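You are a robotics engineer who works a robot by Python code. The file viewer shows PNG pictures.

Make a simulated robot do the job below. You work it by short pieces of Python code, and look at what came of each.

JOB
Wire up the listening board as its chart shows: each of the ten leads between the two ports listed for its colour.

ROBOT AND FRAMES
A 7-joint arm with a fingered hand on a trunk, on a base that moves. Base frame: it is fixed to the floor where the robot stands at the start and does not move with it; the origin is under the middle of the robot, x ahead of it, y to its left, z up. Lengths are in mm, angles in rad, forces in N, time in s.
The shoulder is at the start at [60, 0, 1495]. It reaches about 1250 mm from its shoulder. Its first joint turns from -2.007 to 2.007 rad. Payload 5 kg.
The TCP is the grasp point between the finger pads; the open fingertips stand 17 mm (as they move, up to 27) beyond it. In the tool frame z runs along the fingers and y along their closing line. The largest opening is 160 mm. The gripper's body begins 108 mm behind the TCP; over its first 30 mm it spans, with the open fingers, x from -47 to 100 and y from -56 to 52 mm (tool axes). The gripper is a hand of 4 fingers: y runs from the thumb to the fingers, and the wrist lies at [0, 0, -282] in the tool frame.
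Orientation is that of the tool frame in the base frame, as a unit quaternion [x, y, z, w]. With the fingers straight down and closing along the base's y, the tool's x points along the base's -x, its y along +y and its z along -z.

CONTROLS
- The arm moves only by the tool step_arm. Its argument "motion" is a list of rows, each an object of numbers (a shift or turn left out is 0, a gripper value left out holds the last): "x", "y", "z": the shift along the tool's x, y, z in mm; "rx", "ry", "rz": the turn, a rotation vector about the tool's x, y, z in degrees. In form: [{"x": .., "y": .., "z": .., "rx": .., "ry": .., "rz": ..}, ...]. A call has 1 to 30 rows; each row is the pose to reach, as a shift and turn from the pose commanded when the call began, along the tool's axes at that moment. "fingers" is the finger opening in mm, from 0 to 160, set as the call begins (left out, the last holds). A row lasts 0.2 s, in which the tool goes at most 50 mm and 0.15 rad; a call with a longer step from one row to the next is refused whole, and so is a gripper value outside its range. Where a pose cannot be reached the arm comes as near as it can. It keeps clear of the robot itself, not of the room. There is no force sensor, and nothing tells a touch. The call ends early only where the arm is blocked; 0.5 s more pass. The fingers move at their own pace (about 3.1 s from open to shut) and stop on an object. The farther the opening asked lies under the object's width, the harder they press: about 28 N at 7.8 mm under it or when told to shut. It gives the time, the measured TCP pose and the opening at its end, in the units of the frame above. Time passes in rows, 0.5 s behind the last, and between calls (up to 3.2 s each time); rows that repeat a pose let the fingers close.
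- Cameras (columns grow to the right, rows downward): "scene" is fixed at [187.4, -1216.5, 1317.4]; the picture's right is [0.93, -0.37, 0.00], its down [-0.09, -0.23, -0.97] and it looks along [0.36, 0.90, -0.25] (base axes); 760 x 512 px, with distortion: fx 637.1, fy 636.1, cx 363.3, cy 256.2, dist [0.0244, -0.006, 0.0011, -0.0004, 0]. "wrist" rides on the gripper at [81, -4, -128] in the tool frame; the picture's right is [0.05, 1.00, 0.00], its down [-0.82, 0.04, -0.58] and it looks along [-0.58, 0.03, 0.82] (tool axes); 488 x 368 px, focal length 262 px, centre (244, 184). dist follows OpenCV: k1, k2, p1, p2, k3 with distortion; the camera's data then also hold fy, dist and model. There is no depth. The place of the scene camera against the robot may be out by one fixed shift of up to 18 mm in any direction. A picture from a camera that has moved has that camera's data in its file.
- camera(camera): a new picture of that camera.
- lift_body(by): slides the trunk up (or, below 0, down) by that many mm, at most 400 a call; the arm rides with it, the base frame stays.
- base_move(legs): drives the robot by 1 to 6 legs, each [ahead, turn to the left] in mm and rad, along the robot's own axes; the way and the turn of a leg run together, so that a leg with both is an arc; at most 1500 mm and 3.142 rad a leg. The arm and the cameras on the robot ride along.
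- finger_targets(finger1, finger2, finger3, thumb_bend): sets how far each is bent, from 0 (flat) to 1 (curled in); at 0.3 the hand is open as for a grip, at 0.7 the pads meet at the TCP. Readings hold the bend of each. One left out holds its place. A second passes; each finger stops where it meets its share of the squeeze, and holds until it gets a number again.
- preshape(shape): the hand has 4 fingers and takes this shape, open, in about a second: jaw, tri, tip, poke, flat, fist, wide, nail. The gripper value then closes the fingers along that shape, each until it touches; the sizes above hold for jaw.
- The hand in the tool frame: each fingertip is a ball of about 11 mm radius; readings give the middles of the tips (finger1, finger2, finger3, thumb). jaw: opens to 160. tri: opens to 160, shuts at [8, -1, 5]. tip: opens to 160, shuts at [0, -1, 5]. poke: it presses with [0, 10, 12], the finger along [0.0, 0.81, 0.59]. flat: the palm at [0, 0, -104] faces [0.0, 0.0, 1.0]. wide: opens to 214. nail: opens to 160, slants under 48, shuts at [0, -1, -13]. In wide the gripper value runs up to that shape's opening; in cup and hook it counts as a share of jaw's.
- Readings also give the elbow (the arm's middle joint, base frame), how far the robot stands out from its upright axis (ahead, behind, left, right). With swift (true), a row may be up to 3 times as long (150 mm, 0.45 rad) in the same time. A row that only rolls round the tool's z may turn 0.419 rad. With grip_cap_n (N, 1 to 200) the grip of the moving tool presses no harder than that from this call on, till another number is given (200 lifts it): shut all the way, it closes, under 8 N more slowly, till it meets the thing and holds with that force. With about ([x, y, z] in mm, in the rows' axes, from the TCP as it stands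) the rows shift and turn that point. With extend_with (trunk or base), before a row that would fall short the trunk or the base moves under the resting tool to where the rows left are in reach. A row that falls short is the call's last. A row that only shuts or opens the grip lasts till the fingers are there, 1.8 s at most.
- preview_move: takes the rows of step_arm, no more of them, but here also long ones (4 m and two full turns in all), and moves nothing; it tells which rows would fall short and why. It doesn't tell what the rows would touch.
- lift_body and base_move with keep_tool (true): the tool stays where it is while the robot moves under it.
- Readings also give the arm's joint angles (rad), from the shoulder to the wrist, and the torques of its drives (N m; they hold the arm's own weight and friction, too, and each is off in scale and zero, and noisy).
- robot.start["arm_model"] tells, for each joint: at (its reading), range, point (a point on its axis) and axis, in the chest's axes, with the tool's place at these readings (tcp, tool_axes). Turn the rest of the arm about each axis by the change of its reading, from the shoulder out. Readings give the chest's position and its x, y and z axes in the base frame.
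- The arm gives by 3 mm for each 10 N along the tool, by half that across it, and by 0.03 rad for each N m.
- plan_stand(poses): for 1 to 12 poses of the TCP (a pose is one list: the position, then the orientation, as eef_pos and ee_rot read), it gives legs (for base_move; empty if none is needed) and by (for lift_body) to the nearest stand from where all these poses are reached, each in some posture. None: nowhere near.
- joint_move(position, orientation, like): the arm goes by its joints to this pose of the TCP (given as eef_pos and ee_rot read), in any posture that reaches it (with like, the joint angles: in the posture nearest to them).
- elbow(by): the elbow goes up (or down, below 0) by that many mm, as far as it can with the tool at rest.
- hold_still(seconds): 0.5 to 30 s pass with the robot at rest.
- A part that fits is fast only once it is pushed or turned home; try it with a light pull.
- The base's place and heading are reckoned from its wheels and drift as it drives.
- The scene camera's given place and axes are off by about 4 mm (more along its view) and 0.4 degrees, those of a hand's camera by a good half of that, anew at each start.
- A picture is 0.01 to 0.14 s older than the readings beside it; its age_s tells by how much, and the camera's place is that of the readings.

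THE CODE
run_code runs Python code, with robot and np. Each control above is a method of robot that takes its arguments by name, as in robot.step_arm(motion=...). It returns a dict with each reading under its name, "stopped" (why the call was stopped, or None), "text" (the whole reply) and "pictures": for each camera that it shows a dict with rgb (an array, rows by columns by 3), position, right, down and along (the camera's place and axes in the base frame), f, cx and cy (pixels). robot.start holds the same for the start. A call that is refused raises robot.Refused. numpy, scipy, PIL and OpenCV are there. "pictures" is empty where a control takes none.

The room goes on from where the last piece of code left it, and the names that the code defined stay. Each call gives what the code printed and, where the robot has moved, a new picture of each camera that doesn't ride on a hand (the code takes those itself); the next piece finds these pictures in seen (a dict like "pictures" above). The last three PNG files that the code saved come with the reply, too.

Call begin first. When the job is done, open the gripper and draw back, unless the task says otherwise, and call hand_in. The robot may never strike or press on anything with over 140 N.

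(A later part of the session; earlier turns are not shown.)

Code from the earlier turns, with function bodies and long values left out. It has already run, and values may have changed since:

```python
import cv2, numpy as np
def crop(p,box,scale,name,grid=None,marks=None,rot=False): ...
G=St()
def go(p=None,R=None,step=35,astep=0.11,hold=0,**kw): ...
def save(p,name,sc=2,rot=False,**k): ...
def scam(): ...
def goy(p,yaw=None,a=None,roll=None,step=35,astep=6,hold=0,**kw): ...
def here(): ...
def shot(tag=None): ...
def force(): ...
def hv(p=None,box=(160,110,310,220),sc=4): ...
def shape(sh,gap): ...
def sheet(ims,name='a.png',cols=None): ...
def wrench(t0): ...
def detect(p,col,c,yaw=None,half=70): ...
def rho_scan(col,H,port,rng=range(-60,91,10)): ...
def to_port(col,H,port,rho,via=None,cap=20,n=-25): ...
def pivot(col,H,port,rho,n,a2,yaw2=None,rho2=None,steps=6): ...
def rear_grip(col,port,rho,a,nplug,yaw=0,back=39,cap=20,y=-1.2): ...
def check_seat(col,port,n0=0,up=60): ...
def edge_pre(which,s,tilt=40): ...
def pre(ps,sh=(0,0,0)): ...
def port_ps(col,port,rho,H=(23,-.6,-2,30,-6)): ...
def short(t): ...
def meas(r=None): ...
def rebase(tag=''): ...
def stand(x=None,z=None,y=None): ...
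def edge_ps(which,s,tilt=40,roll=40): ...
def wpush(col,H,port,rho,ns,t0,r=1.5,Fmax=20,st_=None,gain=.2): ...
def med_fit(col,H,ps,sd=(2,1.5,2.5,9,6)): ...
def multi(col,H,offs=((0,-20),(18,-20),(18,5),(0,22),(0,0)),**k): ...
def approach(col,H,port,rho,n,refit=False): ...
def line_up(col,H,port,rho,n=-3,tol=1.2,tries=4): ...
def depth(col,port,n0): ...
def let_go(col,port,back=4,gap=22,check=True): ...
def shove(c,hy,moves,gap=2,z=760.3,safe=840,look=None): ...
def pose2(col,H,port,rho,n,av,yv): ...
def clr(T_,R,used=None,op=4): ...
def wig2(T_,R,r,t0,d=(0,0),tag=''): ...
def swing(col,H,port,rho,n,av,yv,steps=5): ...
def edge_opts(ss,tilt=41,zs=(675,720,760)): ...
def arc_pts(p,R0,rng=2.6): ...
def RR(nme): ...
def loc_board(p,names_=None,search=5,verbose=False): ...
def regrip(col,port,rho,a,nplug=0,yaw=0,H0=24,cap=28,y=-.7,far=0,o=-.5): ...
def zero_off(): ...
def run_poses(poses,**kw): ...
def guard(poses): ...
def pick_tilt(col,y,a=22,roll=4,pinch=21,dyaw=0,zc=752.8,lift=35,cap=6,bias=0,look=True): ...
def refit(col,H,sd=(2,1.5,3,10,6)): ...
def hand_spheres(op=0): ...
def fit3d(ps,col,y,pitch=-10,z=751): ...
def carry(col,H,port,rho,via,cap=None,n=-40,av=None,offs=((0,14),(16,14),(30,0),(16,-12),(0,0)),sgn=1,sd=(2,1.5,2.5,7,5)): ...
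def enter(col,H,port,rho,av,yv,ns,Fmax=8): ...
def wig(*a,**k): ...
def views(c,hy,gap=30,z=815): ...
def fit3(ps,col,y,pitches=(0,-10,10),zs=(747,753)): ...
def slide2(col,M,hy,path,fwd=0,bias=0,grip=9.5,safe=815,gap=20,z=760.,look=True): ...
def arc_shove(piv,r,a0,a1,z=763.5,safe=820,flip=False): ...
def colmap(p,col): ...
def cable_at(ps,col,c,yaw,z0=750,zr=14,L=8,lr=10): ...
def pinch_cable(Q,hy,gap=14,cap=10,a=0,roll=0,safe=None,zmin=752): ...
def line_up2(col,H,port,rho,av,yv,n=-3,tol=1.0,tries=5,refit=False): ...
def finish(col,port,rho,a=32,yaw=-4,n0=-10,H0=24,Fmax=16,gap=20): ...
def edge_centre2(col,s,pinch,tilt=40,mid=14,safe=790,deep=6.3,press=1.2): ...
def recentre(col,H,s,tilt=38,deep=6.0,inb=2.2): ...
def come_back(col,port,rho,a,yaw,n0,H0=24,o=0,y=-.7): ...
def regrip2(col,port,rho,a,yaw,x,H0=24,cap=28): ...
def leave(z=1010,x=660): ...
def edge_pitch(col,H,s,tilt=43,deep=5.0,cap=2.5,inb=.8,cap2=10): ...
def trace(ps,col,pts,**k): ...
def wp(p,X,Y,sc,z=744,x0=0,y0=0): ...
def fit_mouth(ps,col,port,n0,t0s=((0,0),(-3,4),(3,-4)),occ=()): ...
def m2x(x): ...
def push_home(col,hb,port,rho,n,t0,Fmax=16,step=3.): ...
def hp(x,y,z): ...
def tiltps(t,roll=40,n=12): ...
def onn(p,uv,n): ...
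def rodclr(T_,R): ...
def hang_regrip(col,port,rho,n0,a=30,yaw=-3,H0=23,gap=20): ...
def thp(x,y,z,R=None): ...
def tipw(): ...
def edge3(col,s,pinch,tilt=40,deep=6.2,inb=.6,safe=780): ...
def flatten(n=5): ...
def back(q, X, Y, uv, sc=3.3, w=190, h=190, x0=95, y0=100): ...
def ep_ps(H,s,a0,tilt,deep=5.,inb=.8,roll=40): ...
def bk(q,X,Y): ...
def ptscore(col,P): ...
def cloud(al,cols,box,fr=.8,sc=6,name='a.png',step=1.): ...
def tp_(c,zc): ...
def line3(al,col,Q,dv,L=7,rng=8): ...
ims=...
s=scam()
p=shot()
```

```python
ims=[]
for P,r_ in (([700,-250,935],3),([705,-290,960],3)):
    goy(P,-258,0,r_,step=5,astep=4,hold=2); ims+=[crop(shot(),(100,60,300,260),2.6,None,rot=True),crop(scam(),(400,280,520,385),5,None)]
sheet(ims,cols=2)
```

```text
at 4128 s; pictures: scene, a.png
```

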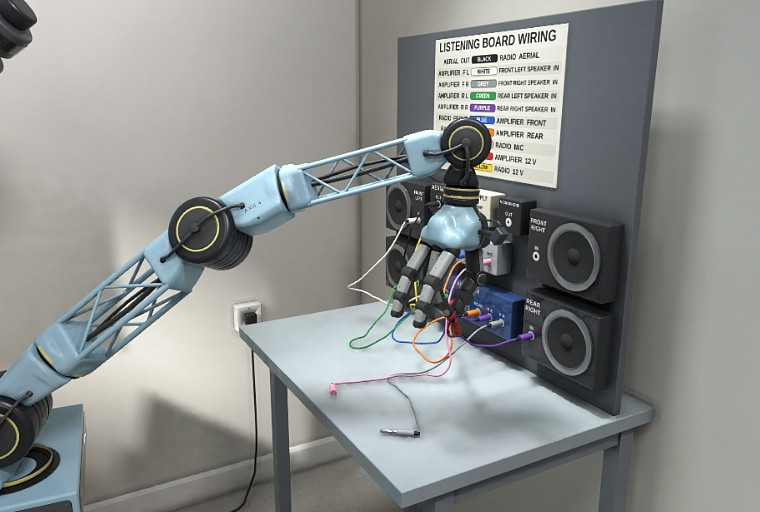

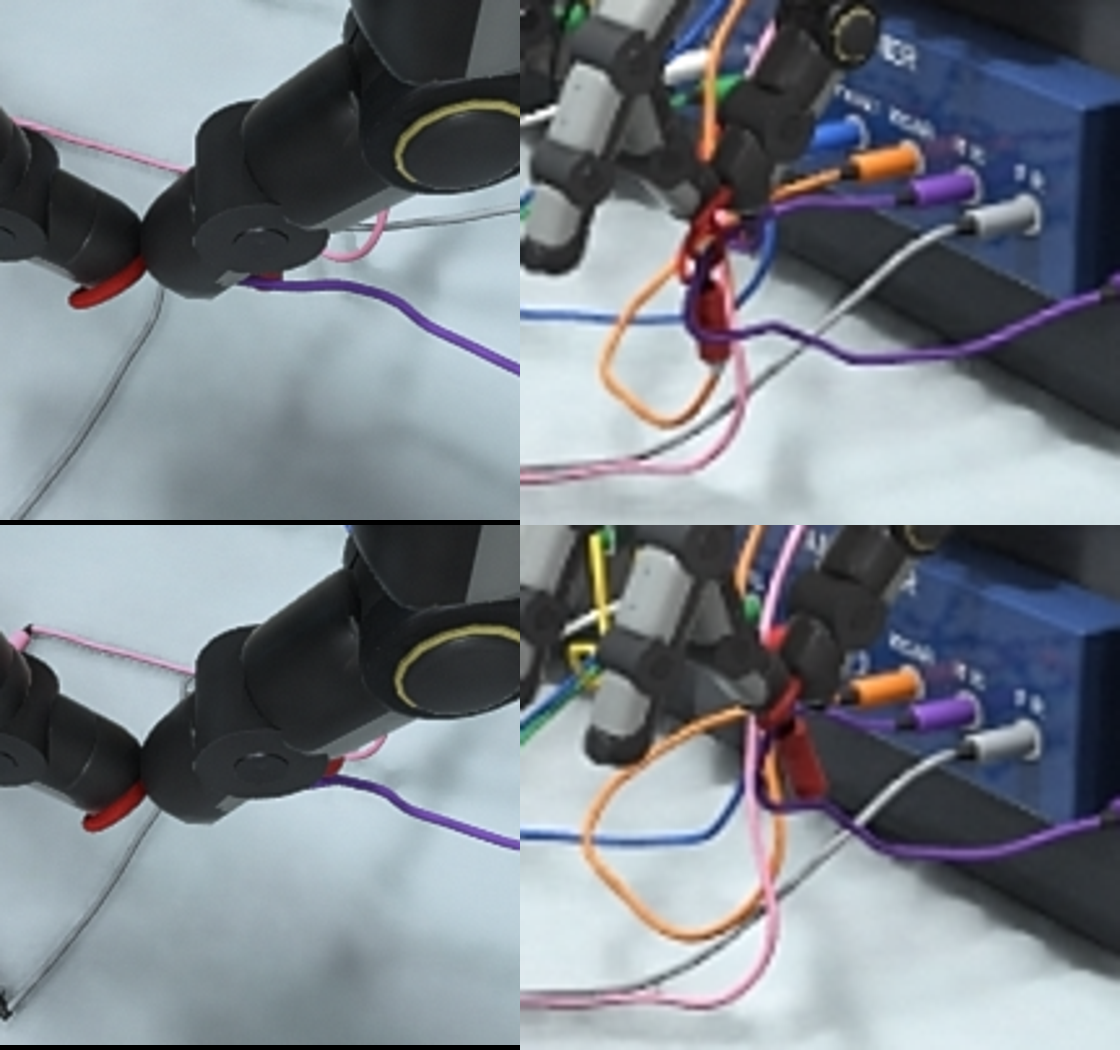

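```python
ims=[]
for P,a_,r_ in (([705,-260,930],25,0),([705,-260,930],45,0)):
    goy(P,-250,a_,r_,step=5,astep=4,hold=2); p=shot(); ims+=[crop(p,(120,40,340,240),3.2,None,rot=True)]
sheet(ims+[crop(scam(),(400,280,520,385),5,None)])
```

```text
Traceback (most recent call last):
  File "code384", line 3, in <module>
    goy(P,-250,a_,r_,step=5,astep=4,hold=2); p=shot(); ims+=[crop(p,(120,40,340,240),3.2,None,rot=True)]
    ~~~^^^^^^^^^^^^^^^^^^^^^^^^^^^^^^^^^^^^
  File "code20", line 11, in goy
    r=run_poses(ps+[ps[-1]]*hold,**kw); G.yaw,G.a,G.roll=yaw,a,roll
  File "code148", line 14, in run_poses
    if (G.R.inv()*poses[-1][1]).magnitude()>.15 or np.linalg.norm(poses[-1][0]-G.p)>80: check_path(poses)
                                                                                        ~~~~~~~~~~^^^^^^^
  File "code48", line 8, in check_path
    if not t.startswith('every row'): raise RuntimeError('preview: '+t[:400])
                                      ^^^^^^^^^^^^^^^^^^^^^^^^^^^^^^^^^^^^^^^
RuntimeError: preview: would fall short: row 6, 7, 8, 9, 10, 11 (row 6: joint 6 at its end (1 is at the shoulder); short by 3.0 mm and 0.052 rad; the last pose is in reach with the trunk moved by 50.0 mm; with extend_with the robot looks for a place from which the rows are in reach)
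fingertips at the last pose, as now bent (base frame): [[625.0, -315.0, 913.0], [696.0, -259.0, 923.0], [607.0, -263.0, 939.0], [716.0, -25
at 4128 s; pictures: scene
```

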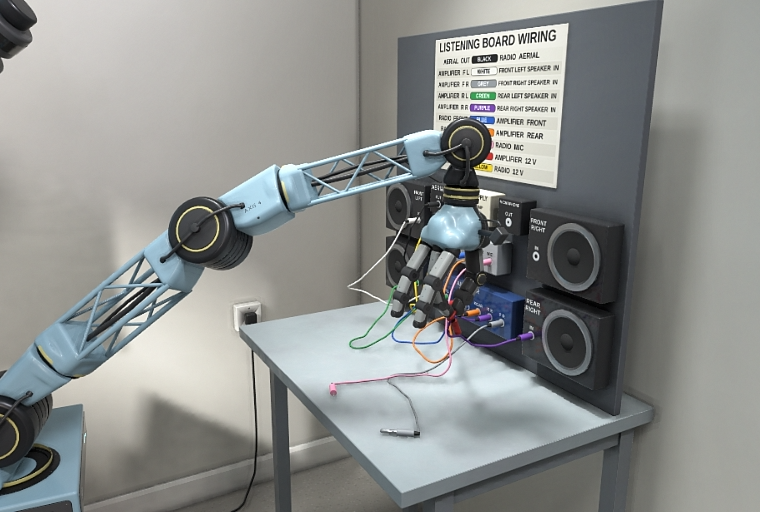

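```python
goy([705,-230,900],-255,0,-5,step=6,astep=4); stand(z=850); ims=[]
for P,a_,r_ in (([705,-230,900],22,-8),([705,-230,900],42,-12)):
    try: goy(P,-255,a_,r_,step=5,astep=4,hold=2)
    except RuntimeError as e: print(str(e)[:200]); break
    p=shot(); ims+=[crop(p,(120,40,340,240),3.2,None,rot=True)]
sheet(ims+[crop(scam(),(390,290,510,395),4.5,None)])
```

```text
trunk kept to [ 1.7  0.6 -0. ] [-0.33  0.62  0.04] [-101.1, 0.0, 0.002] 847.4 None
at 4137 s; pictures: scene, a.png
```

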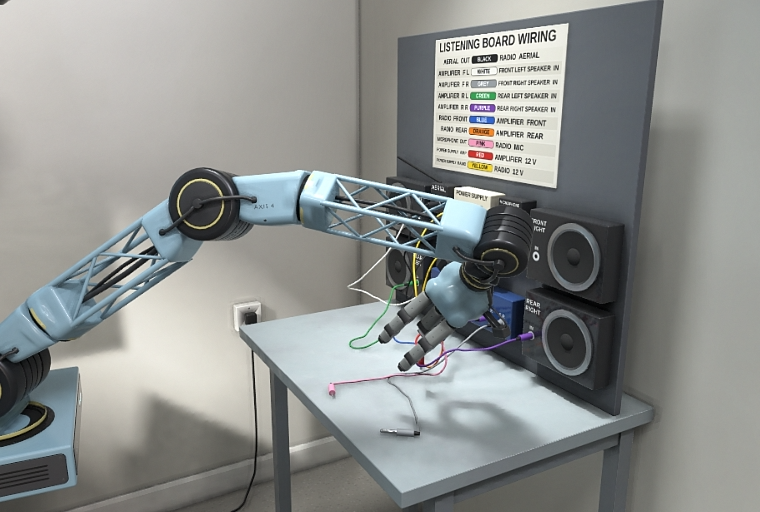

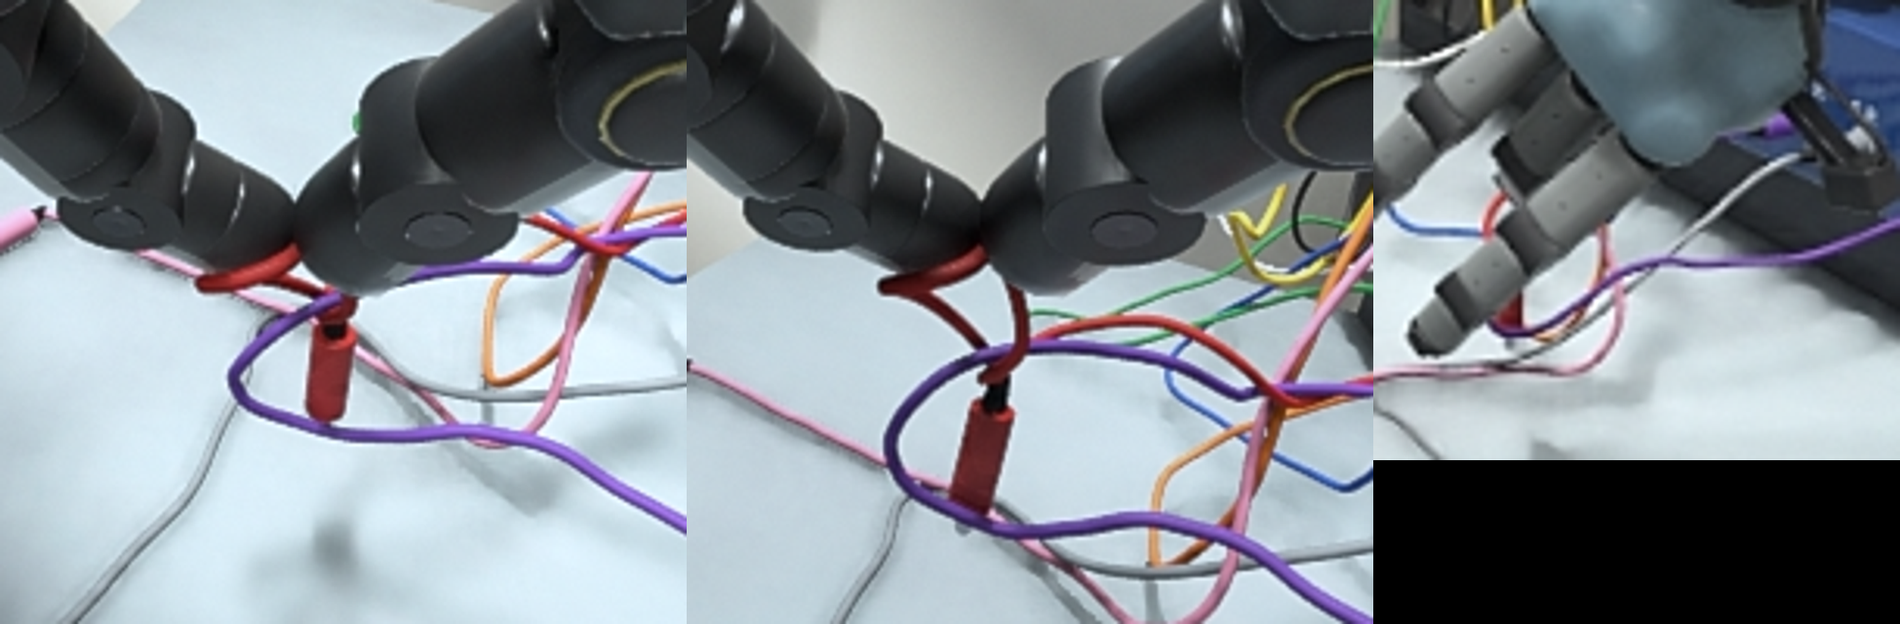

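```python
ims=[crop(shot(),(205,90,285,170),7.5,None,rot=True)]
for P,yw,a_,r_ in (([735,-225,900],-255,42,-12),([735,-225,900],-230,42,-12)):
    try: goy(P,yw,a_,r_,step=5,astep=4,hold=2)
    except RuntimeError as e: print(str(e)[:200]); break
    p=shot(); ims+=[crop(p,(205,90,285,170),7.5,None,rot=True)]
sheet(ims)
```

```text
preview: would fall short: row 4, 5, 6, 7, 8, 9 (row 4: the arm would meet the robot's body; short by 0.0 mm and 0.07 rad; the last pose is in reach with the trunk moved by 200.0 mm; with extend_with
at 4139 s; pictures: scene, a.png
```

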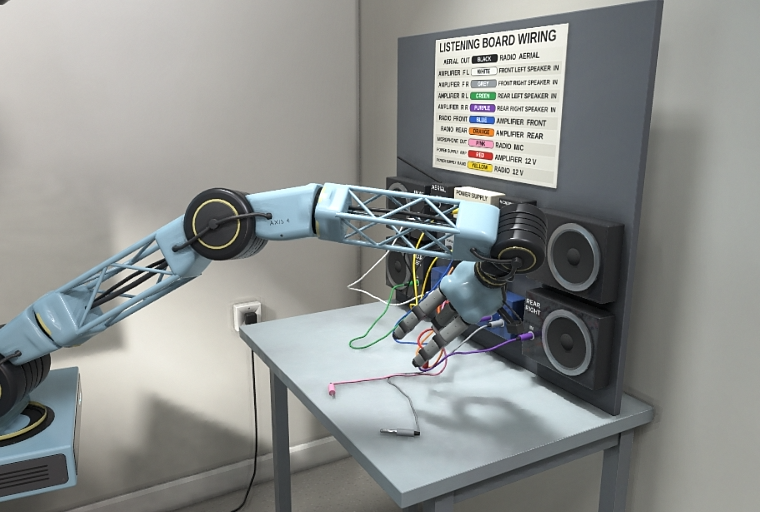

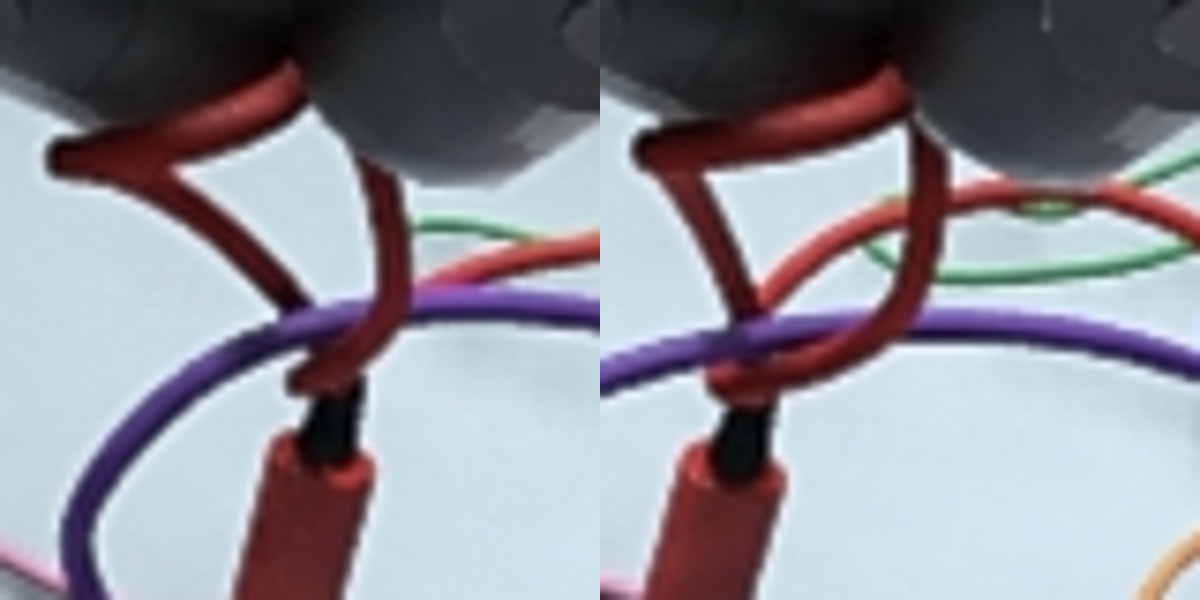

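```python
ims=[]
goy([700,-170,885],-258,32,-10,step=6,astep=4,hold=2); t0=force(); ims+=[crop(shot(),(110,30,330,230),2.6,None,rot=True)]
for P in ([660,-150,880],[635,-145,878]):
    goy(P,step=4,hold=2); print(P,wrench(t0).round(1)); ims+=[crop(shot(),(110,30,330,230),2.6,None,rot=True)]
sheet(ims); crop(scam(),(360,280,550,420),5,'b.png')
```

```text
[660, -150, 880] [ 0.8  0.3 -0.9]
[635, -145, 878] [ 0.7  0.6 -2.1]
at 4147 s; pictures: scene, a.png, b.png
```

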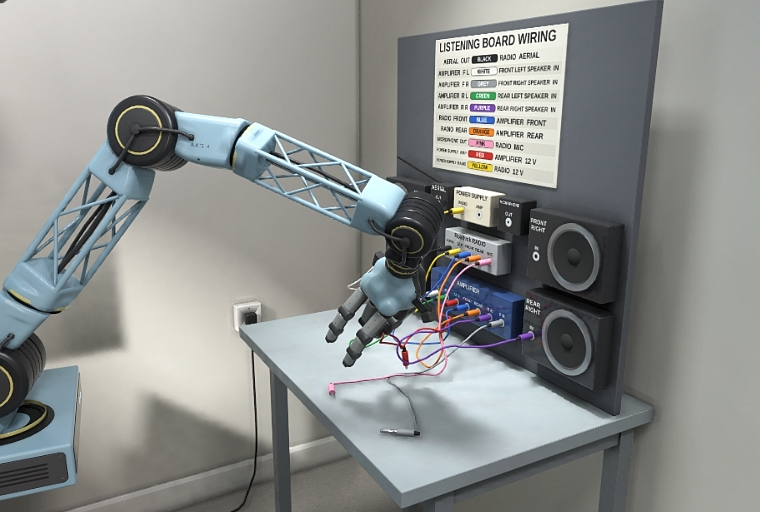

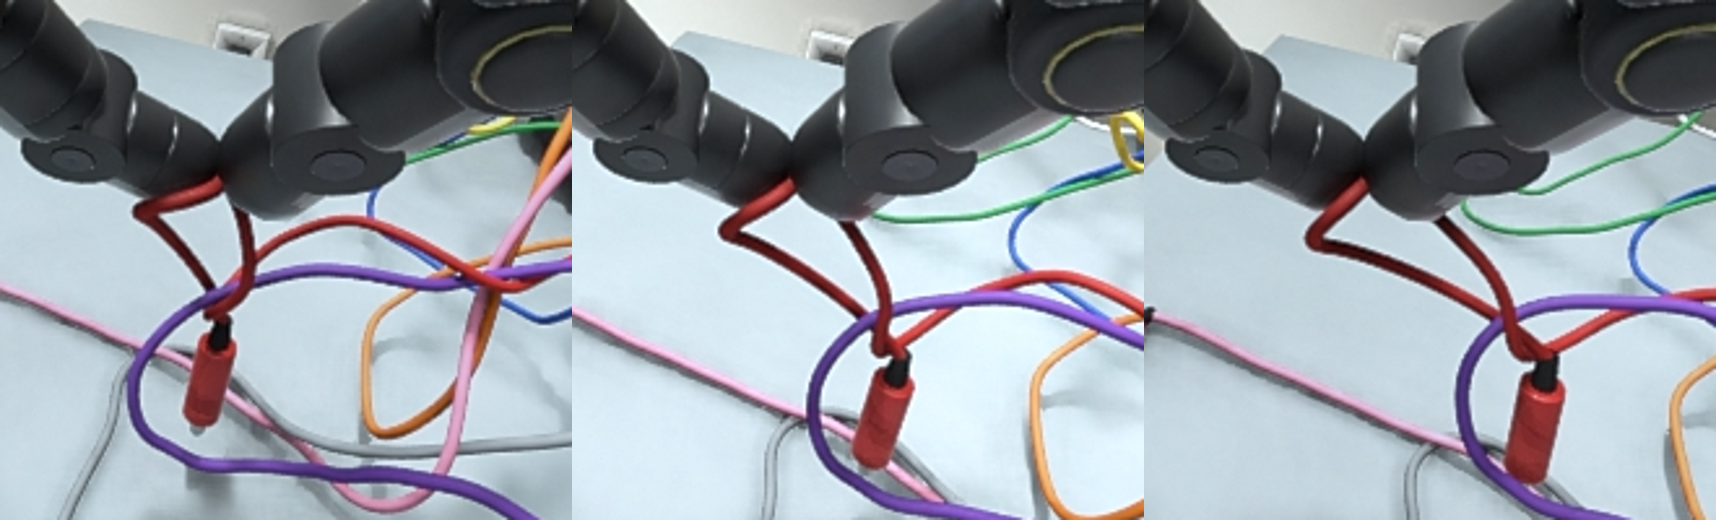

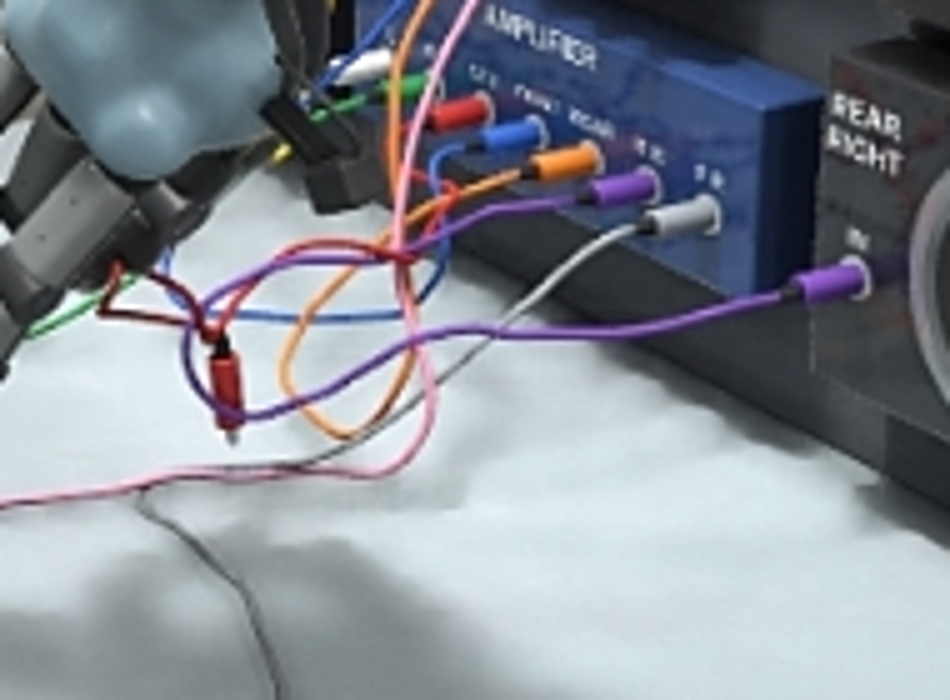

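```python
ims=[]; t0=force()
for P in ([622,-143,878],[610,-141,878],[598,-139,878],[586,-137,878]):
    goy(P,step=3,hold=2); F=wrench(t0); print(P,F.round(1)); ims+=[crop(shot(),(100,40,300,220),2.35,None,rot=True)]
    if np.linalg.norm(F)>4: break
sheet(ims); crop(scam(),(340,280,550,420),5,'b.png')
```

```text
[622, -143, 878] [-0.6  0.5 -0.4]
[610, -141, 878] [-0.6  0.7 -2.1]
[598, -139, 878] [-0.2  1.4 -2.8]
[586, -137, 878] [-2.1  0.8 -1.4]
at 4153 s; pictures: scene, a.png, b.png
```

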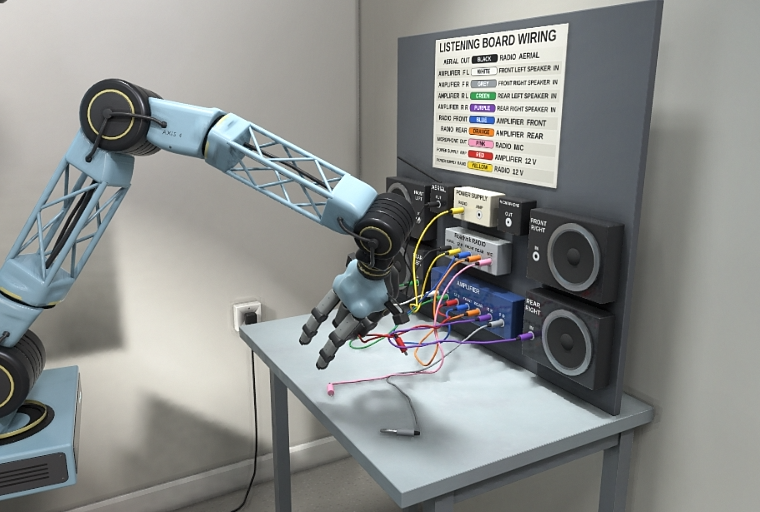

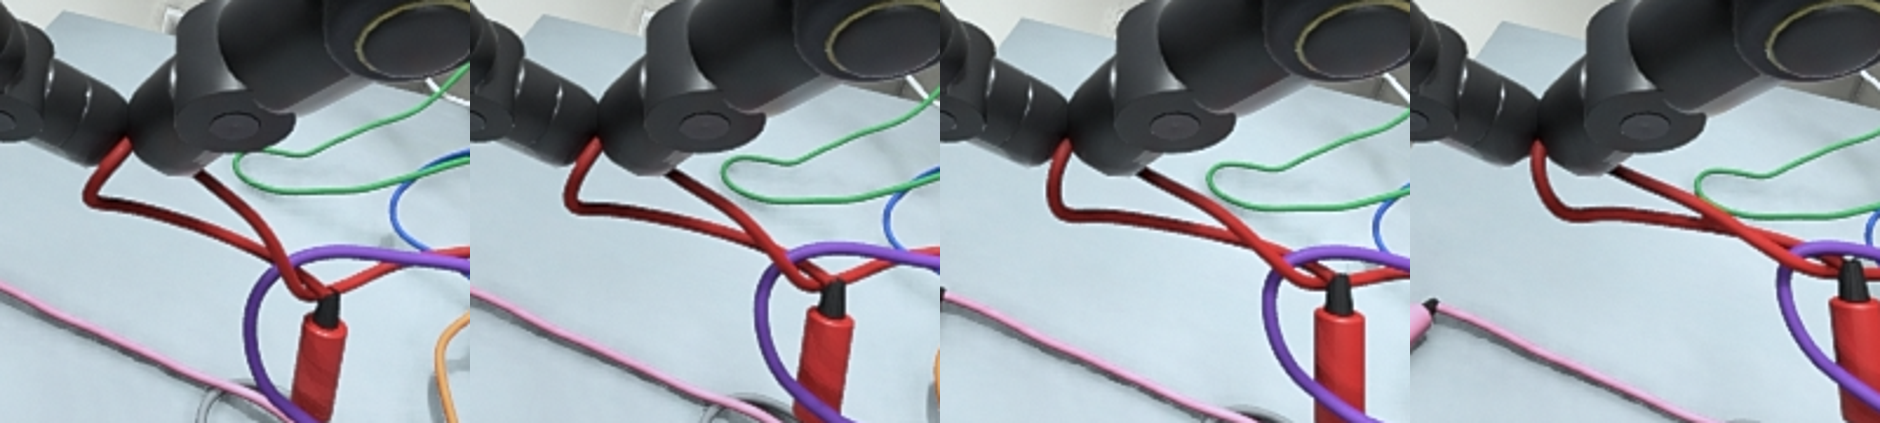

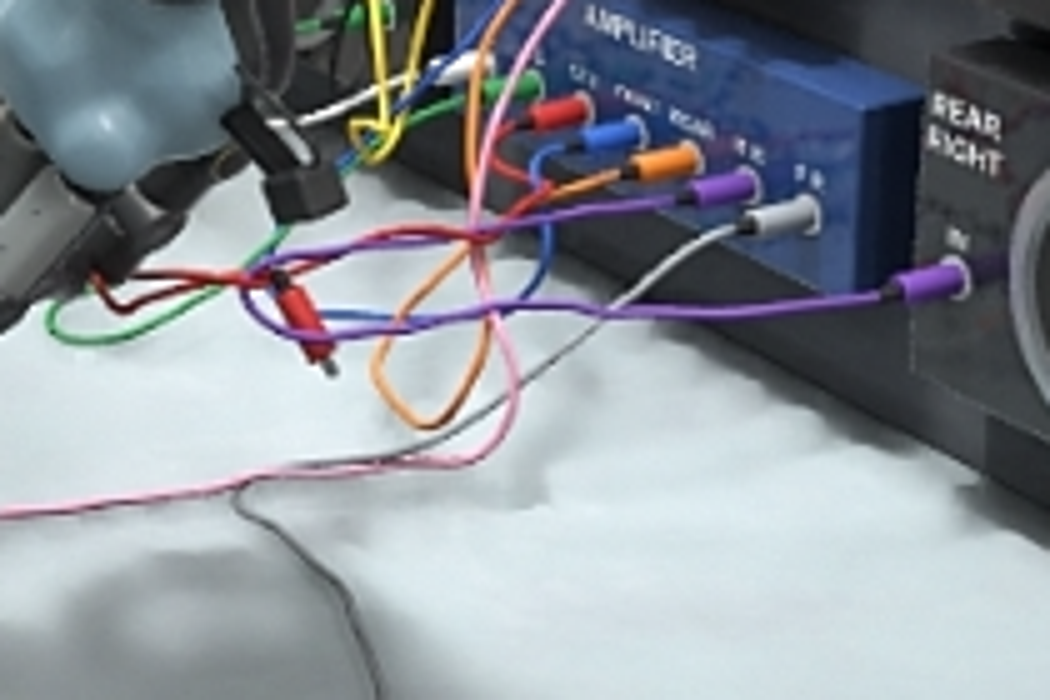

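```python
ims=[]; t0=force()
for P in ([578,-136,878],[570,-135,878],[562,-134,878],[554,-133,878]):
    goy(P,step=2.5,hold=2); F=wrench(t0); print(P,F.round(1)); ims+=[crop(shot(),(30,60,200,220),2.7,None,rot=True)]
    if abs(F[0])>3.5: break
sheet(ims); crop(scam(),(330,280,550,420),5,'b.png')
```

```text
[578, -136, 878] [-1.4 -0.2 -0.1]
[570, -135, 878] [-2.7  0.2 -1. ]
[562, -134, 878] [-7.5  0.8 -2.1]
at 4157 s; pictures: scene, a.png, b.png
```

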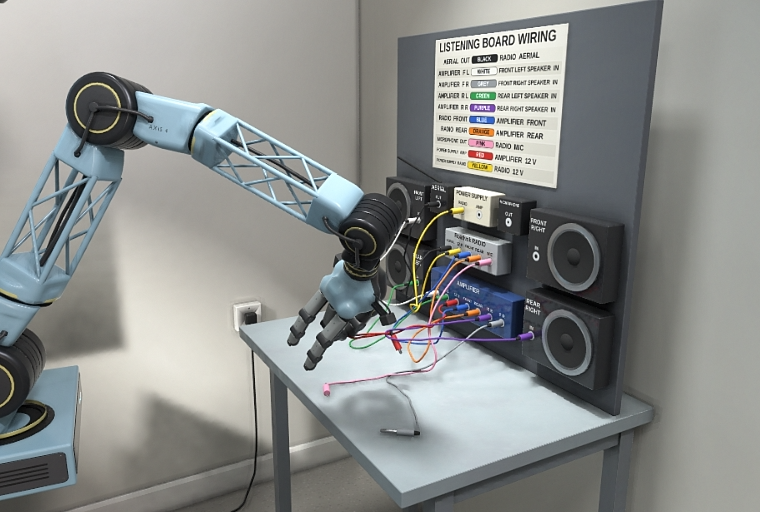

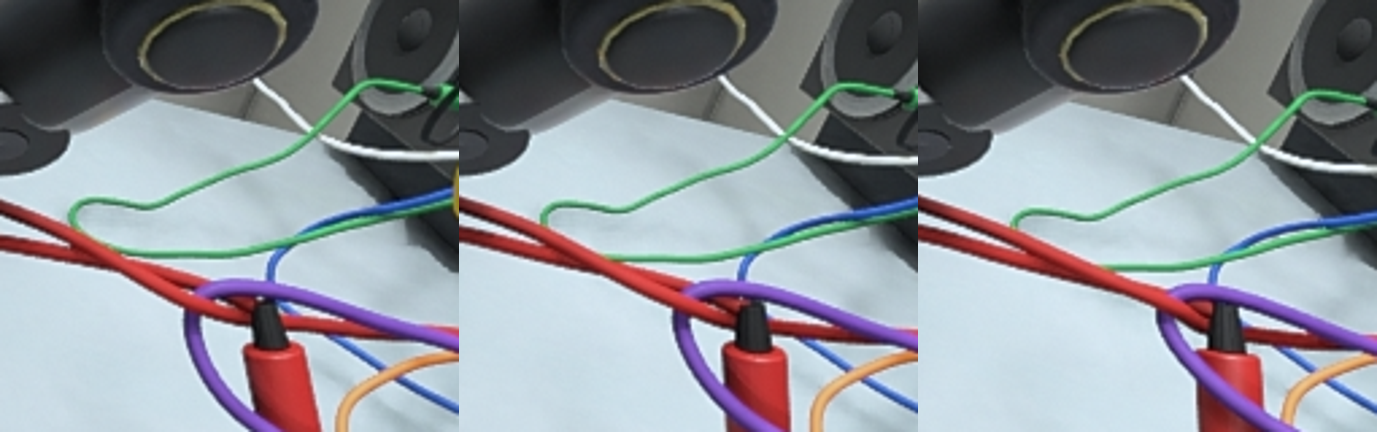

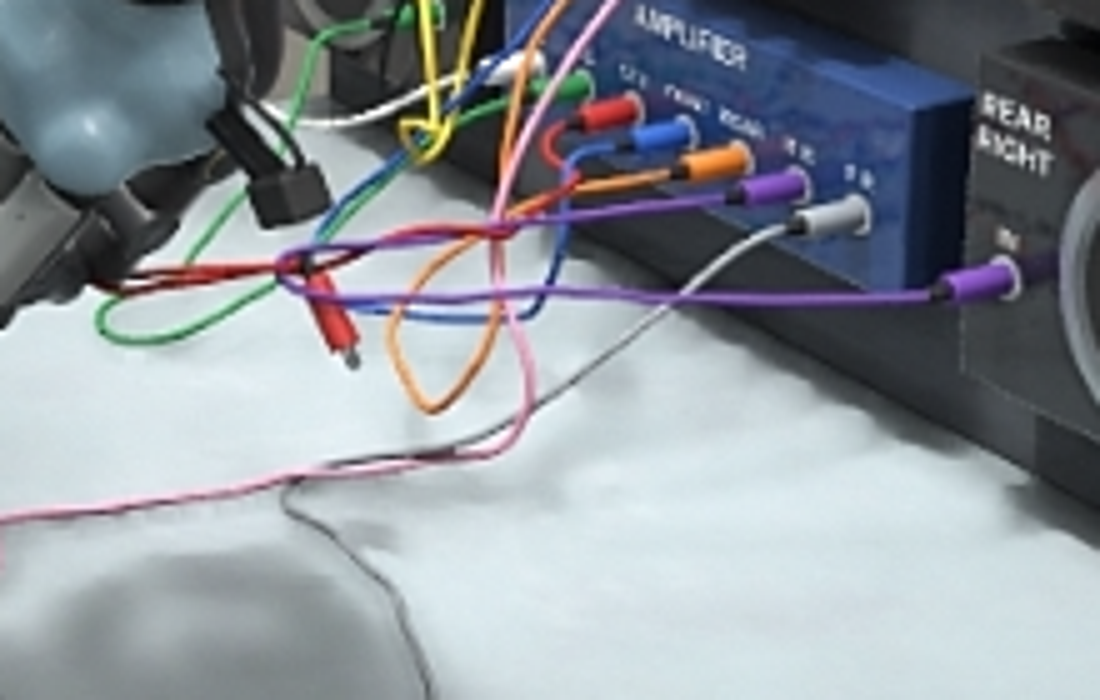

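```python
goy([595,-135,880],step=6,hold=1); ims=[]
MID=np.array([886,-148.,844])
for P in ([610,-90,915],[635,-50,965]):
    goy(P,-258,25,-10,step=5,hold=2); ims+=[crop(shot(),(60,0,300,230),2.2,None,rot=True),crop(scam(),(320,240,550,400),3,None)]
sheet(ims,cols=2)
```

```text
at 4165 s; pictures: scene, a.png
```

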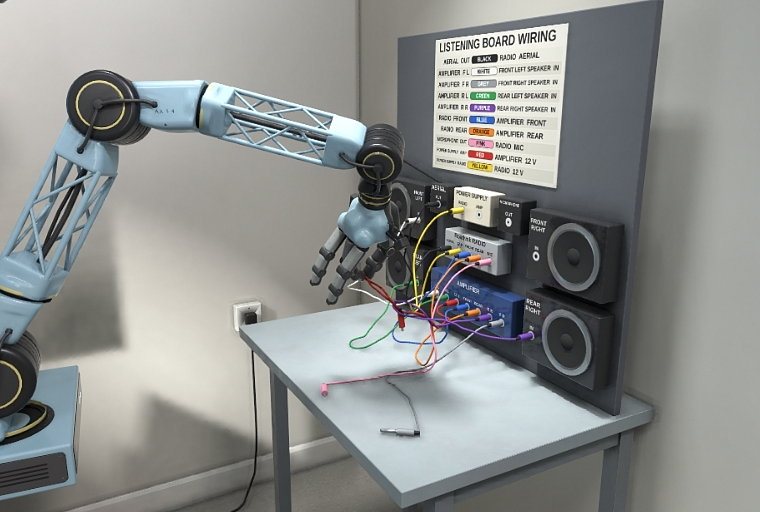

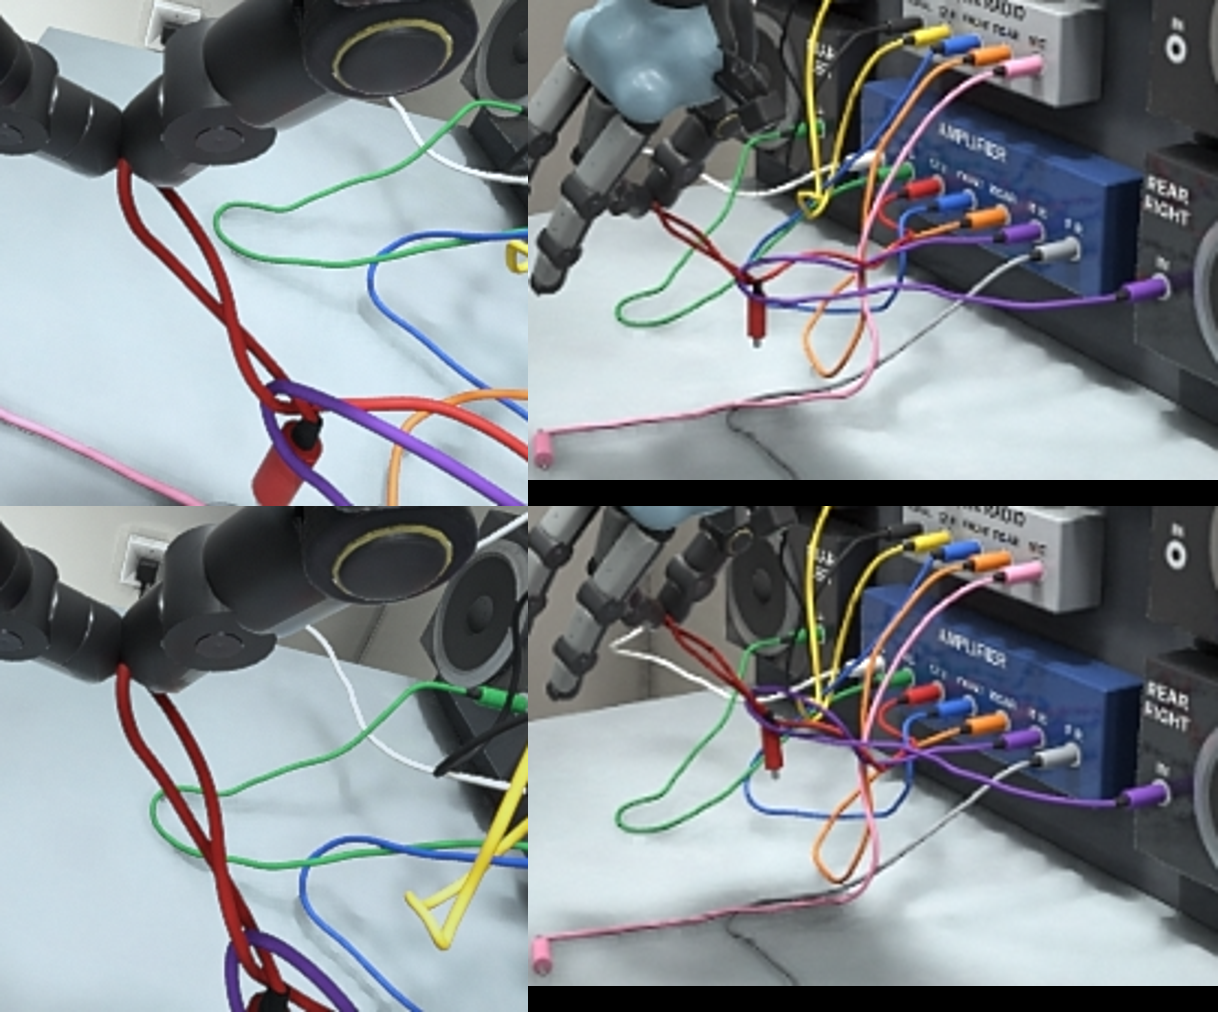

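```python
goy([660,-50,1010],-258,15,-10,step=5,hold=1); stand(z=940); ims=[]
goy([690,-60,1065],-258,15,-10,step=5,hold=2); t0=force(); ims+=[crop(shot(),(100,0,300,200),2.4,None,rot=True),crop(scam(),(340,200,550,370),2.8,None)]
for P in ([695,-62,1085],[695,-62,1097]):
    goy(P,step=3,hold=2); F=wrench(t0); print(P,F.round(1))
    if np.linalg.norm(F)>4: break
ims+=[crop(shot(),(100,0,300,200),2.4,None,rot=True),crop(scam(),(340,200,550,370),2.8,None)]
sheet(ims,cols=2)
```

```text
trunk kept to [ 0.9  0.7 -0.8] [-0.11  0.6  -0.09] [-101.1, 0.0, 0.002] 941.4 None
[695, -62, 1085] [ 0.2  0.6 -1.3]
[695, -62, 1097] [-0.3 -0.5  0.9]
at 4177 s; pictures: scene, a.png
```

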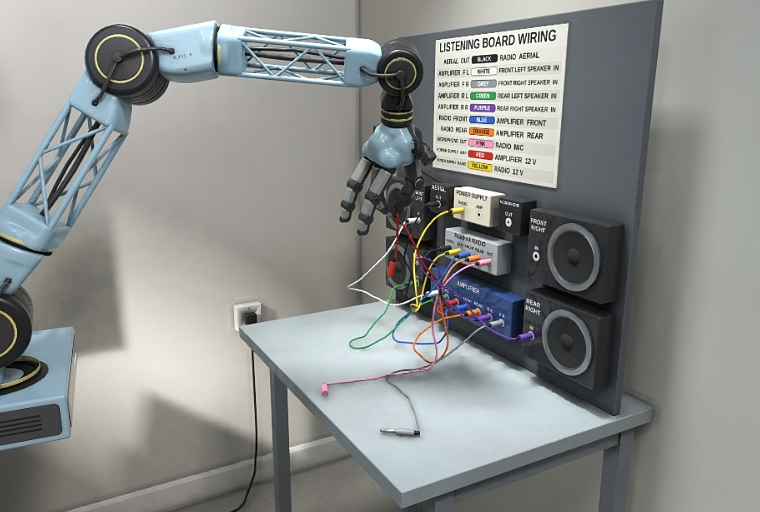

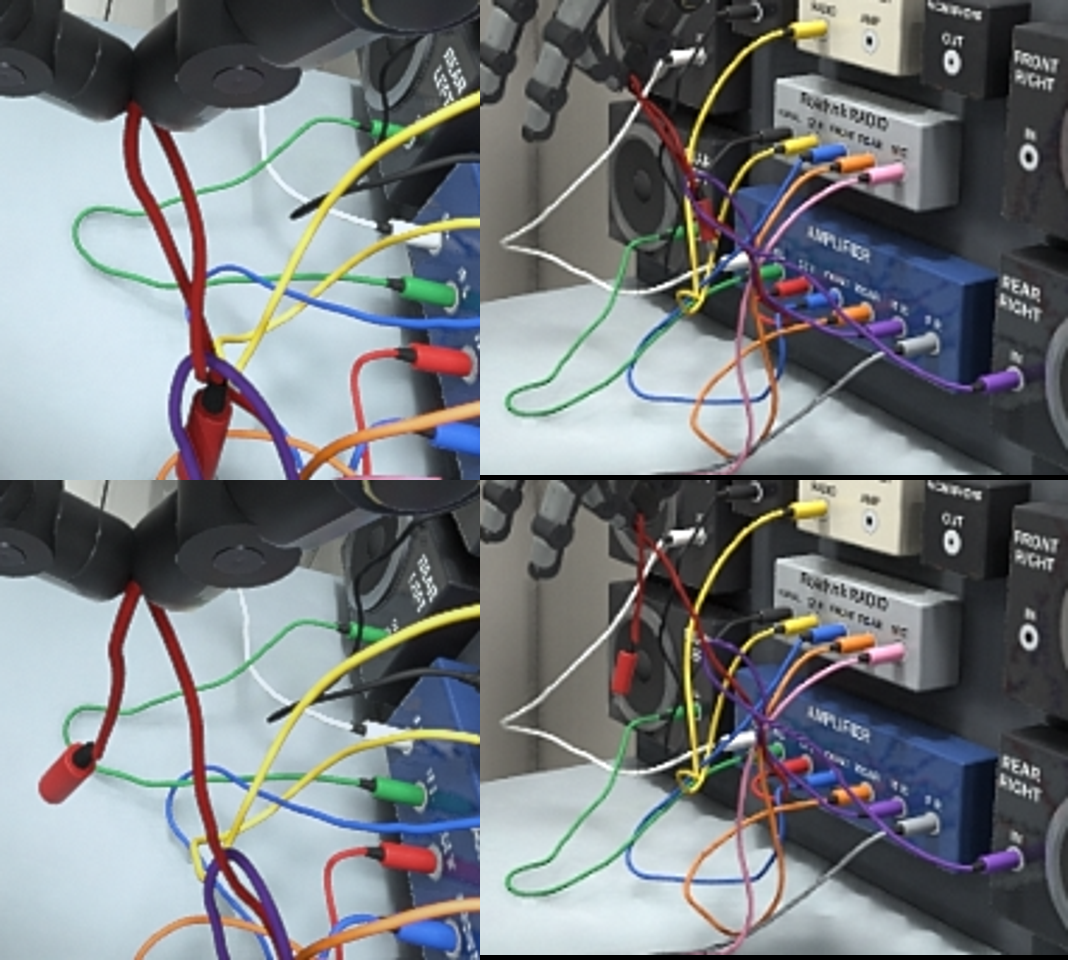

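```python
goy([670,-100,1020],-255,10,-5,step=6); stand(z=850); ims=[]
goy([640,-165,940],-250,5,0,step=6,hold=1); stand(z=780)
goy([625,-190,905],-250,0,0,step=5,hold=3)
sheet([save(shot(),None,1.4,rot=True),crop(scam(),(320,260,550,450),2.7,None)])
```

```text
trunk kept to [-0.   1.3  0.4] [ 0.01  0.49 -0.12] [-101.1, 0.0, 0.002] 849.0 None
trunk kept to [-1.3 -0.2 -0.7] [-0.13  0.41 -0.  ] [-101.1, 0.0, 0.002] 780.2 None
at 4192 s; pictures: scene, a.png
```

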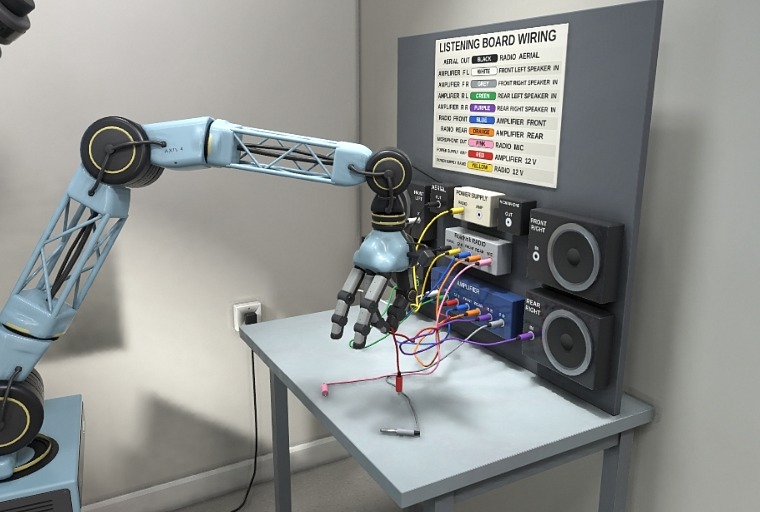

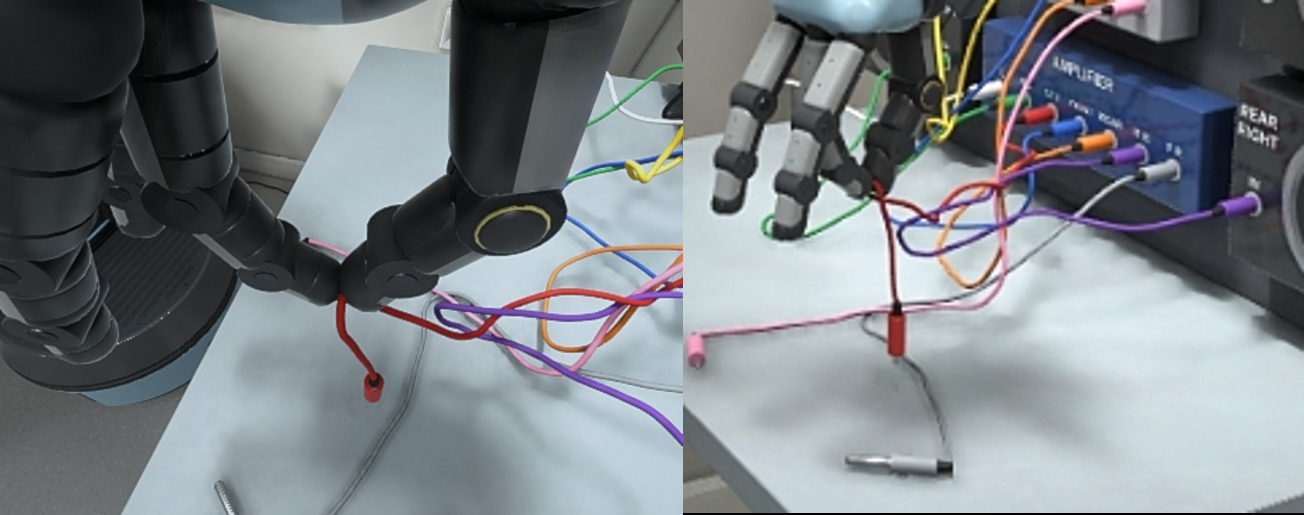

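```python
ims=[]
goy([595,-178,890],step=4,hold=2); goy([594,-178,872],step=3,hold=2); ims.append(save(shot(),None,1.1,rot=True))
goy([612,-165,855],step=3,hold=1); goy([640,-150,825],step=4,hold=1); ims.append(save(shot(),None,1.1,rot=True))
goy([668,-138,790],step=4,hold=2); ims.append(save(shot(),None,1.1,rot=True))
sheet(ims)
```

```text
at 4205 s; pictures: scene, a.png
```

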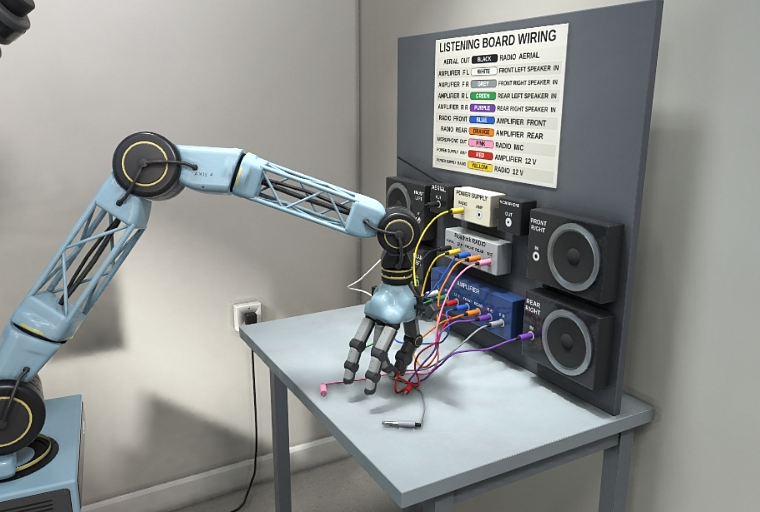

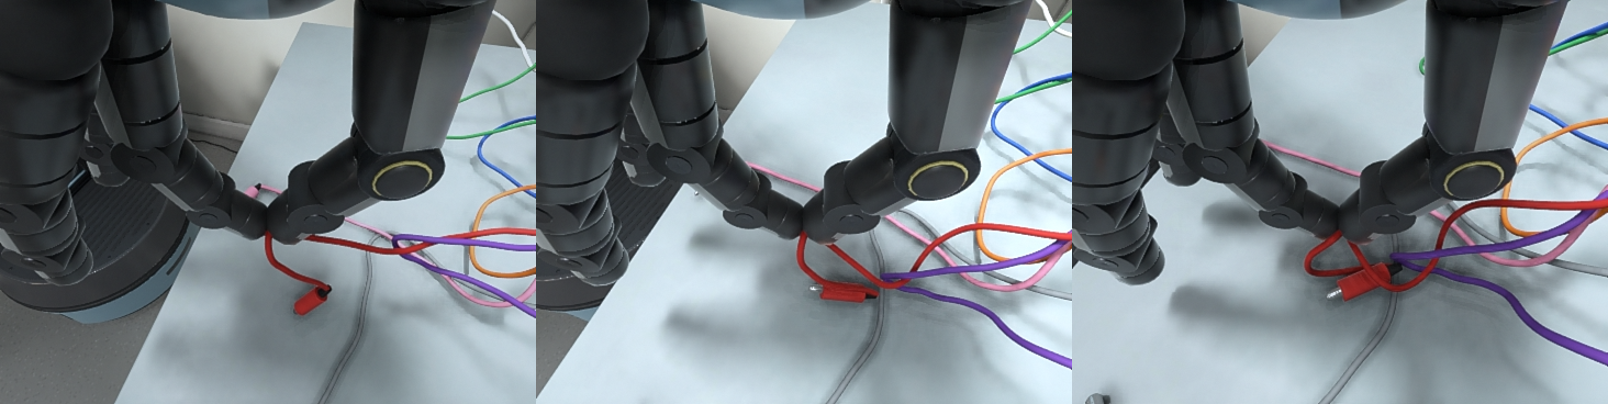

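```python
ims=[]
goy([640,-150,840],step=6); goy([600,-178,905],step=6,hold=2); ims.append(save(shot(),None,.95,rot=True))
goy([575,-190,890],step=4,hold=2); goy([572,-190,870],step=3,hold=1); goy([566,-165,850],step=3,hold=1); ims.append(save(shot(),None,.95,rot=True))
goy([560,-125,812],step=4,hold=1); ims.append(save(shot(),None,.95,rot=True))
goy([565,-95,780],step=4,hold=2); ims.append(save(shot(),None,.95,rot=True))
sheet(ims)
```

```text
at 4224 s; pictures: scene, a.png
```

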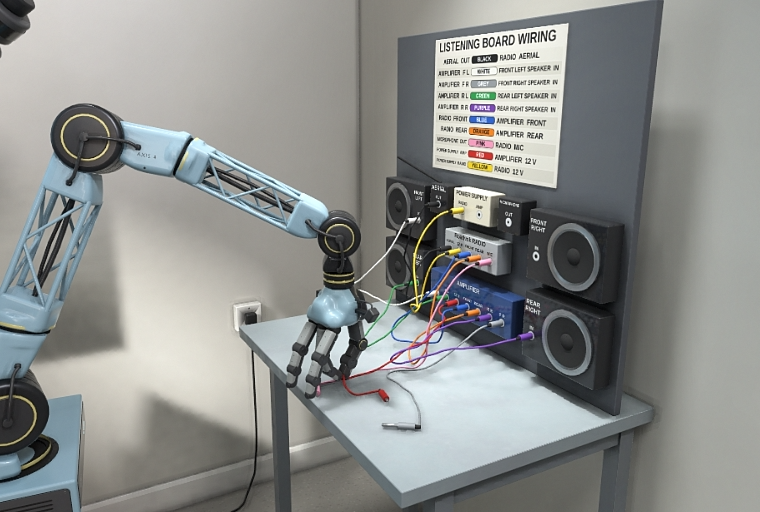

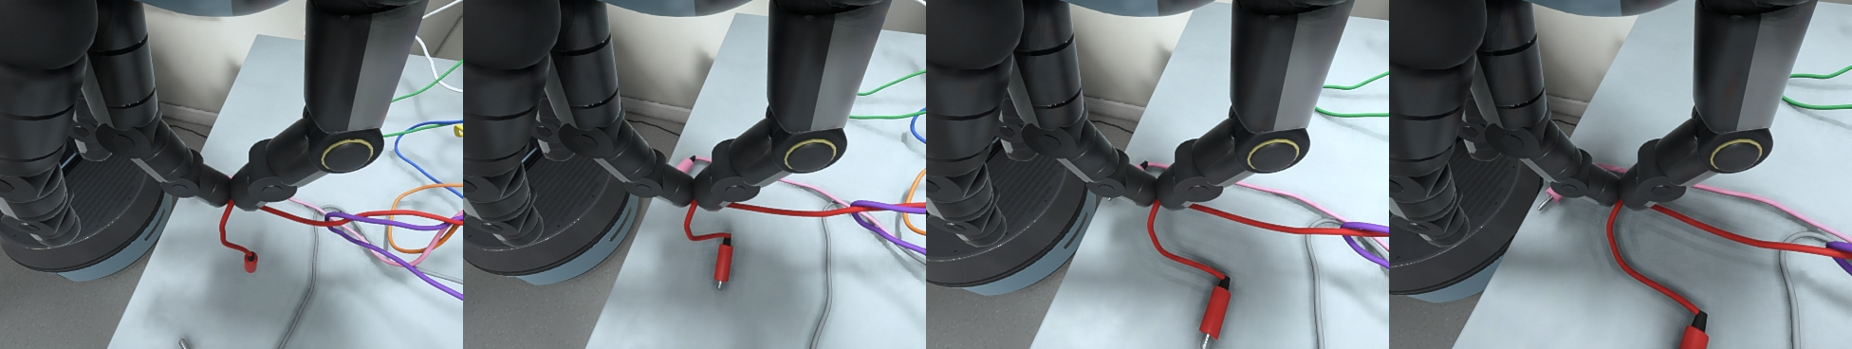

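```python
go(fingers=24,grip_cap_n=200,hold=4); i0=save(shot(),None,1.2,rot=True)
goy(here()+[0,0,60],step=10); goy([600,-150,890],-170,0,0,step=18); shape('nail',50); G.mode='nail'
goy([610,-185,880],-120,0,0,step=18,hold=2); p=shot()
R1,s,m=detect(p,'red',(615,-200),-95,half=60)[0]; print(R1,s)
sheet([i0,save(p,None,1.6,rot=True)])
```

```text
[ 644.29 -165.31 -117.  ] 1.1613930309489013
at 4237 s; pictures: scene, a.png
```

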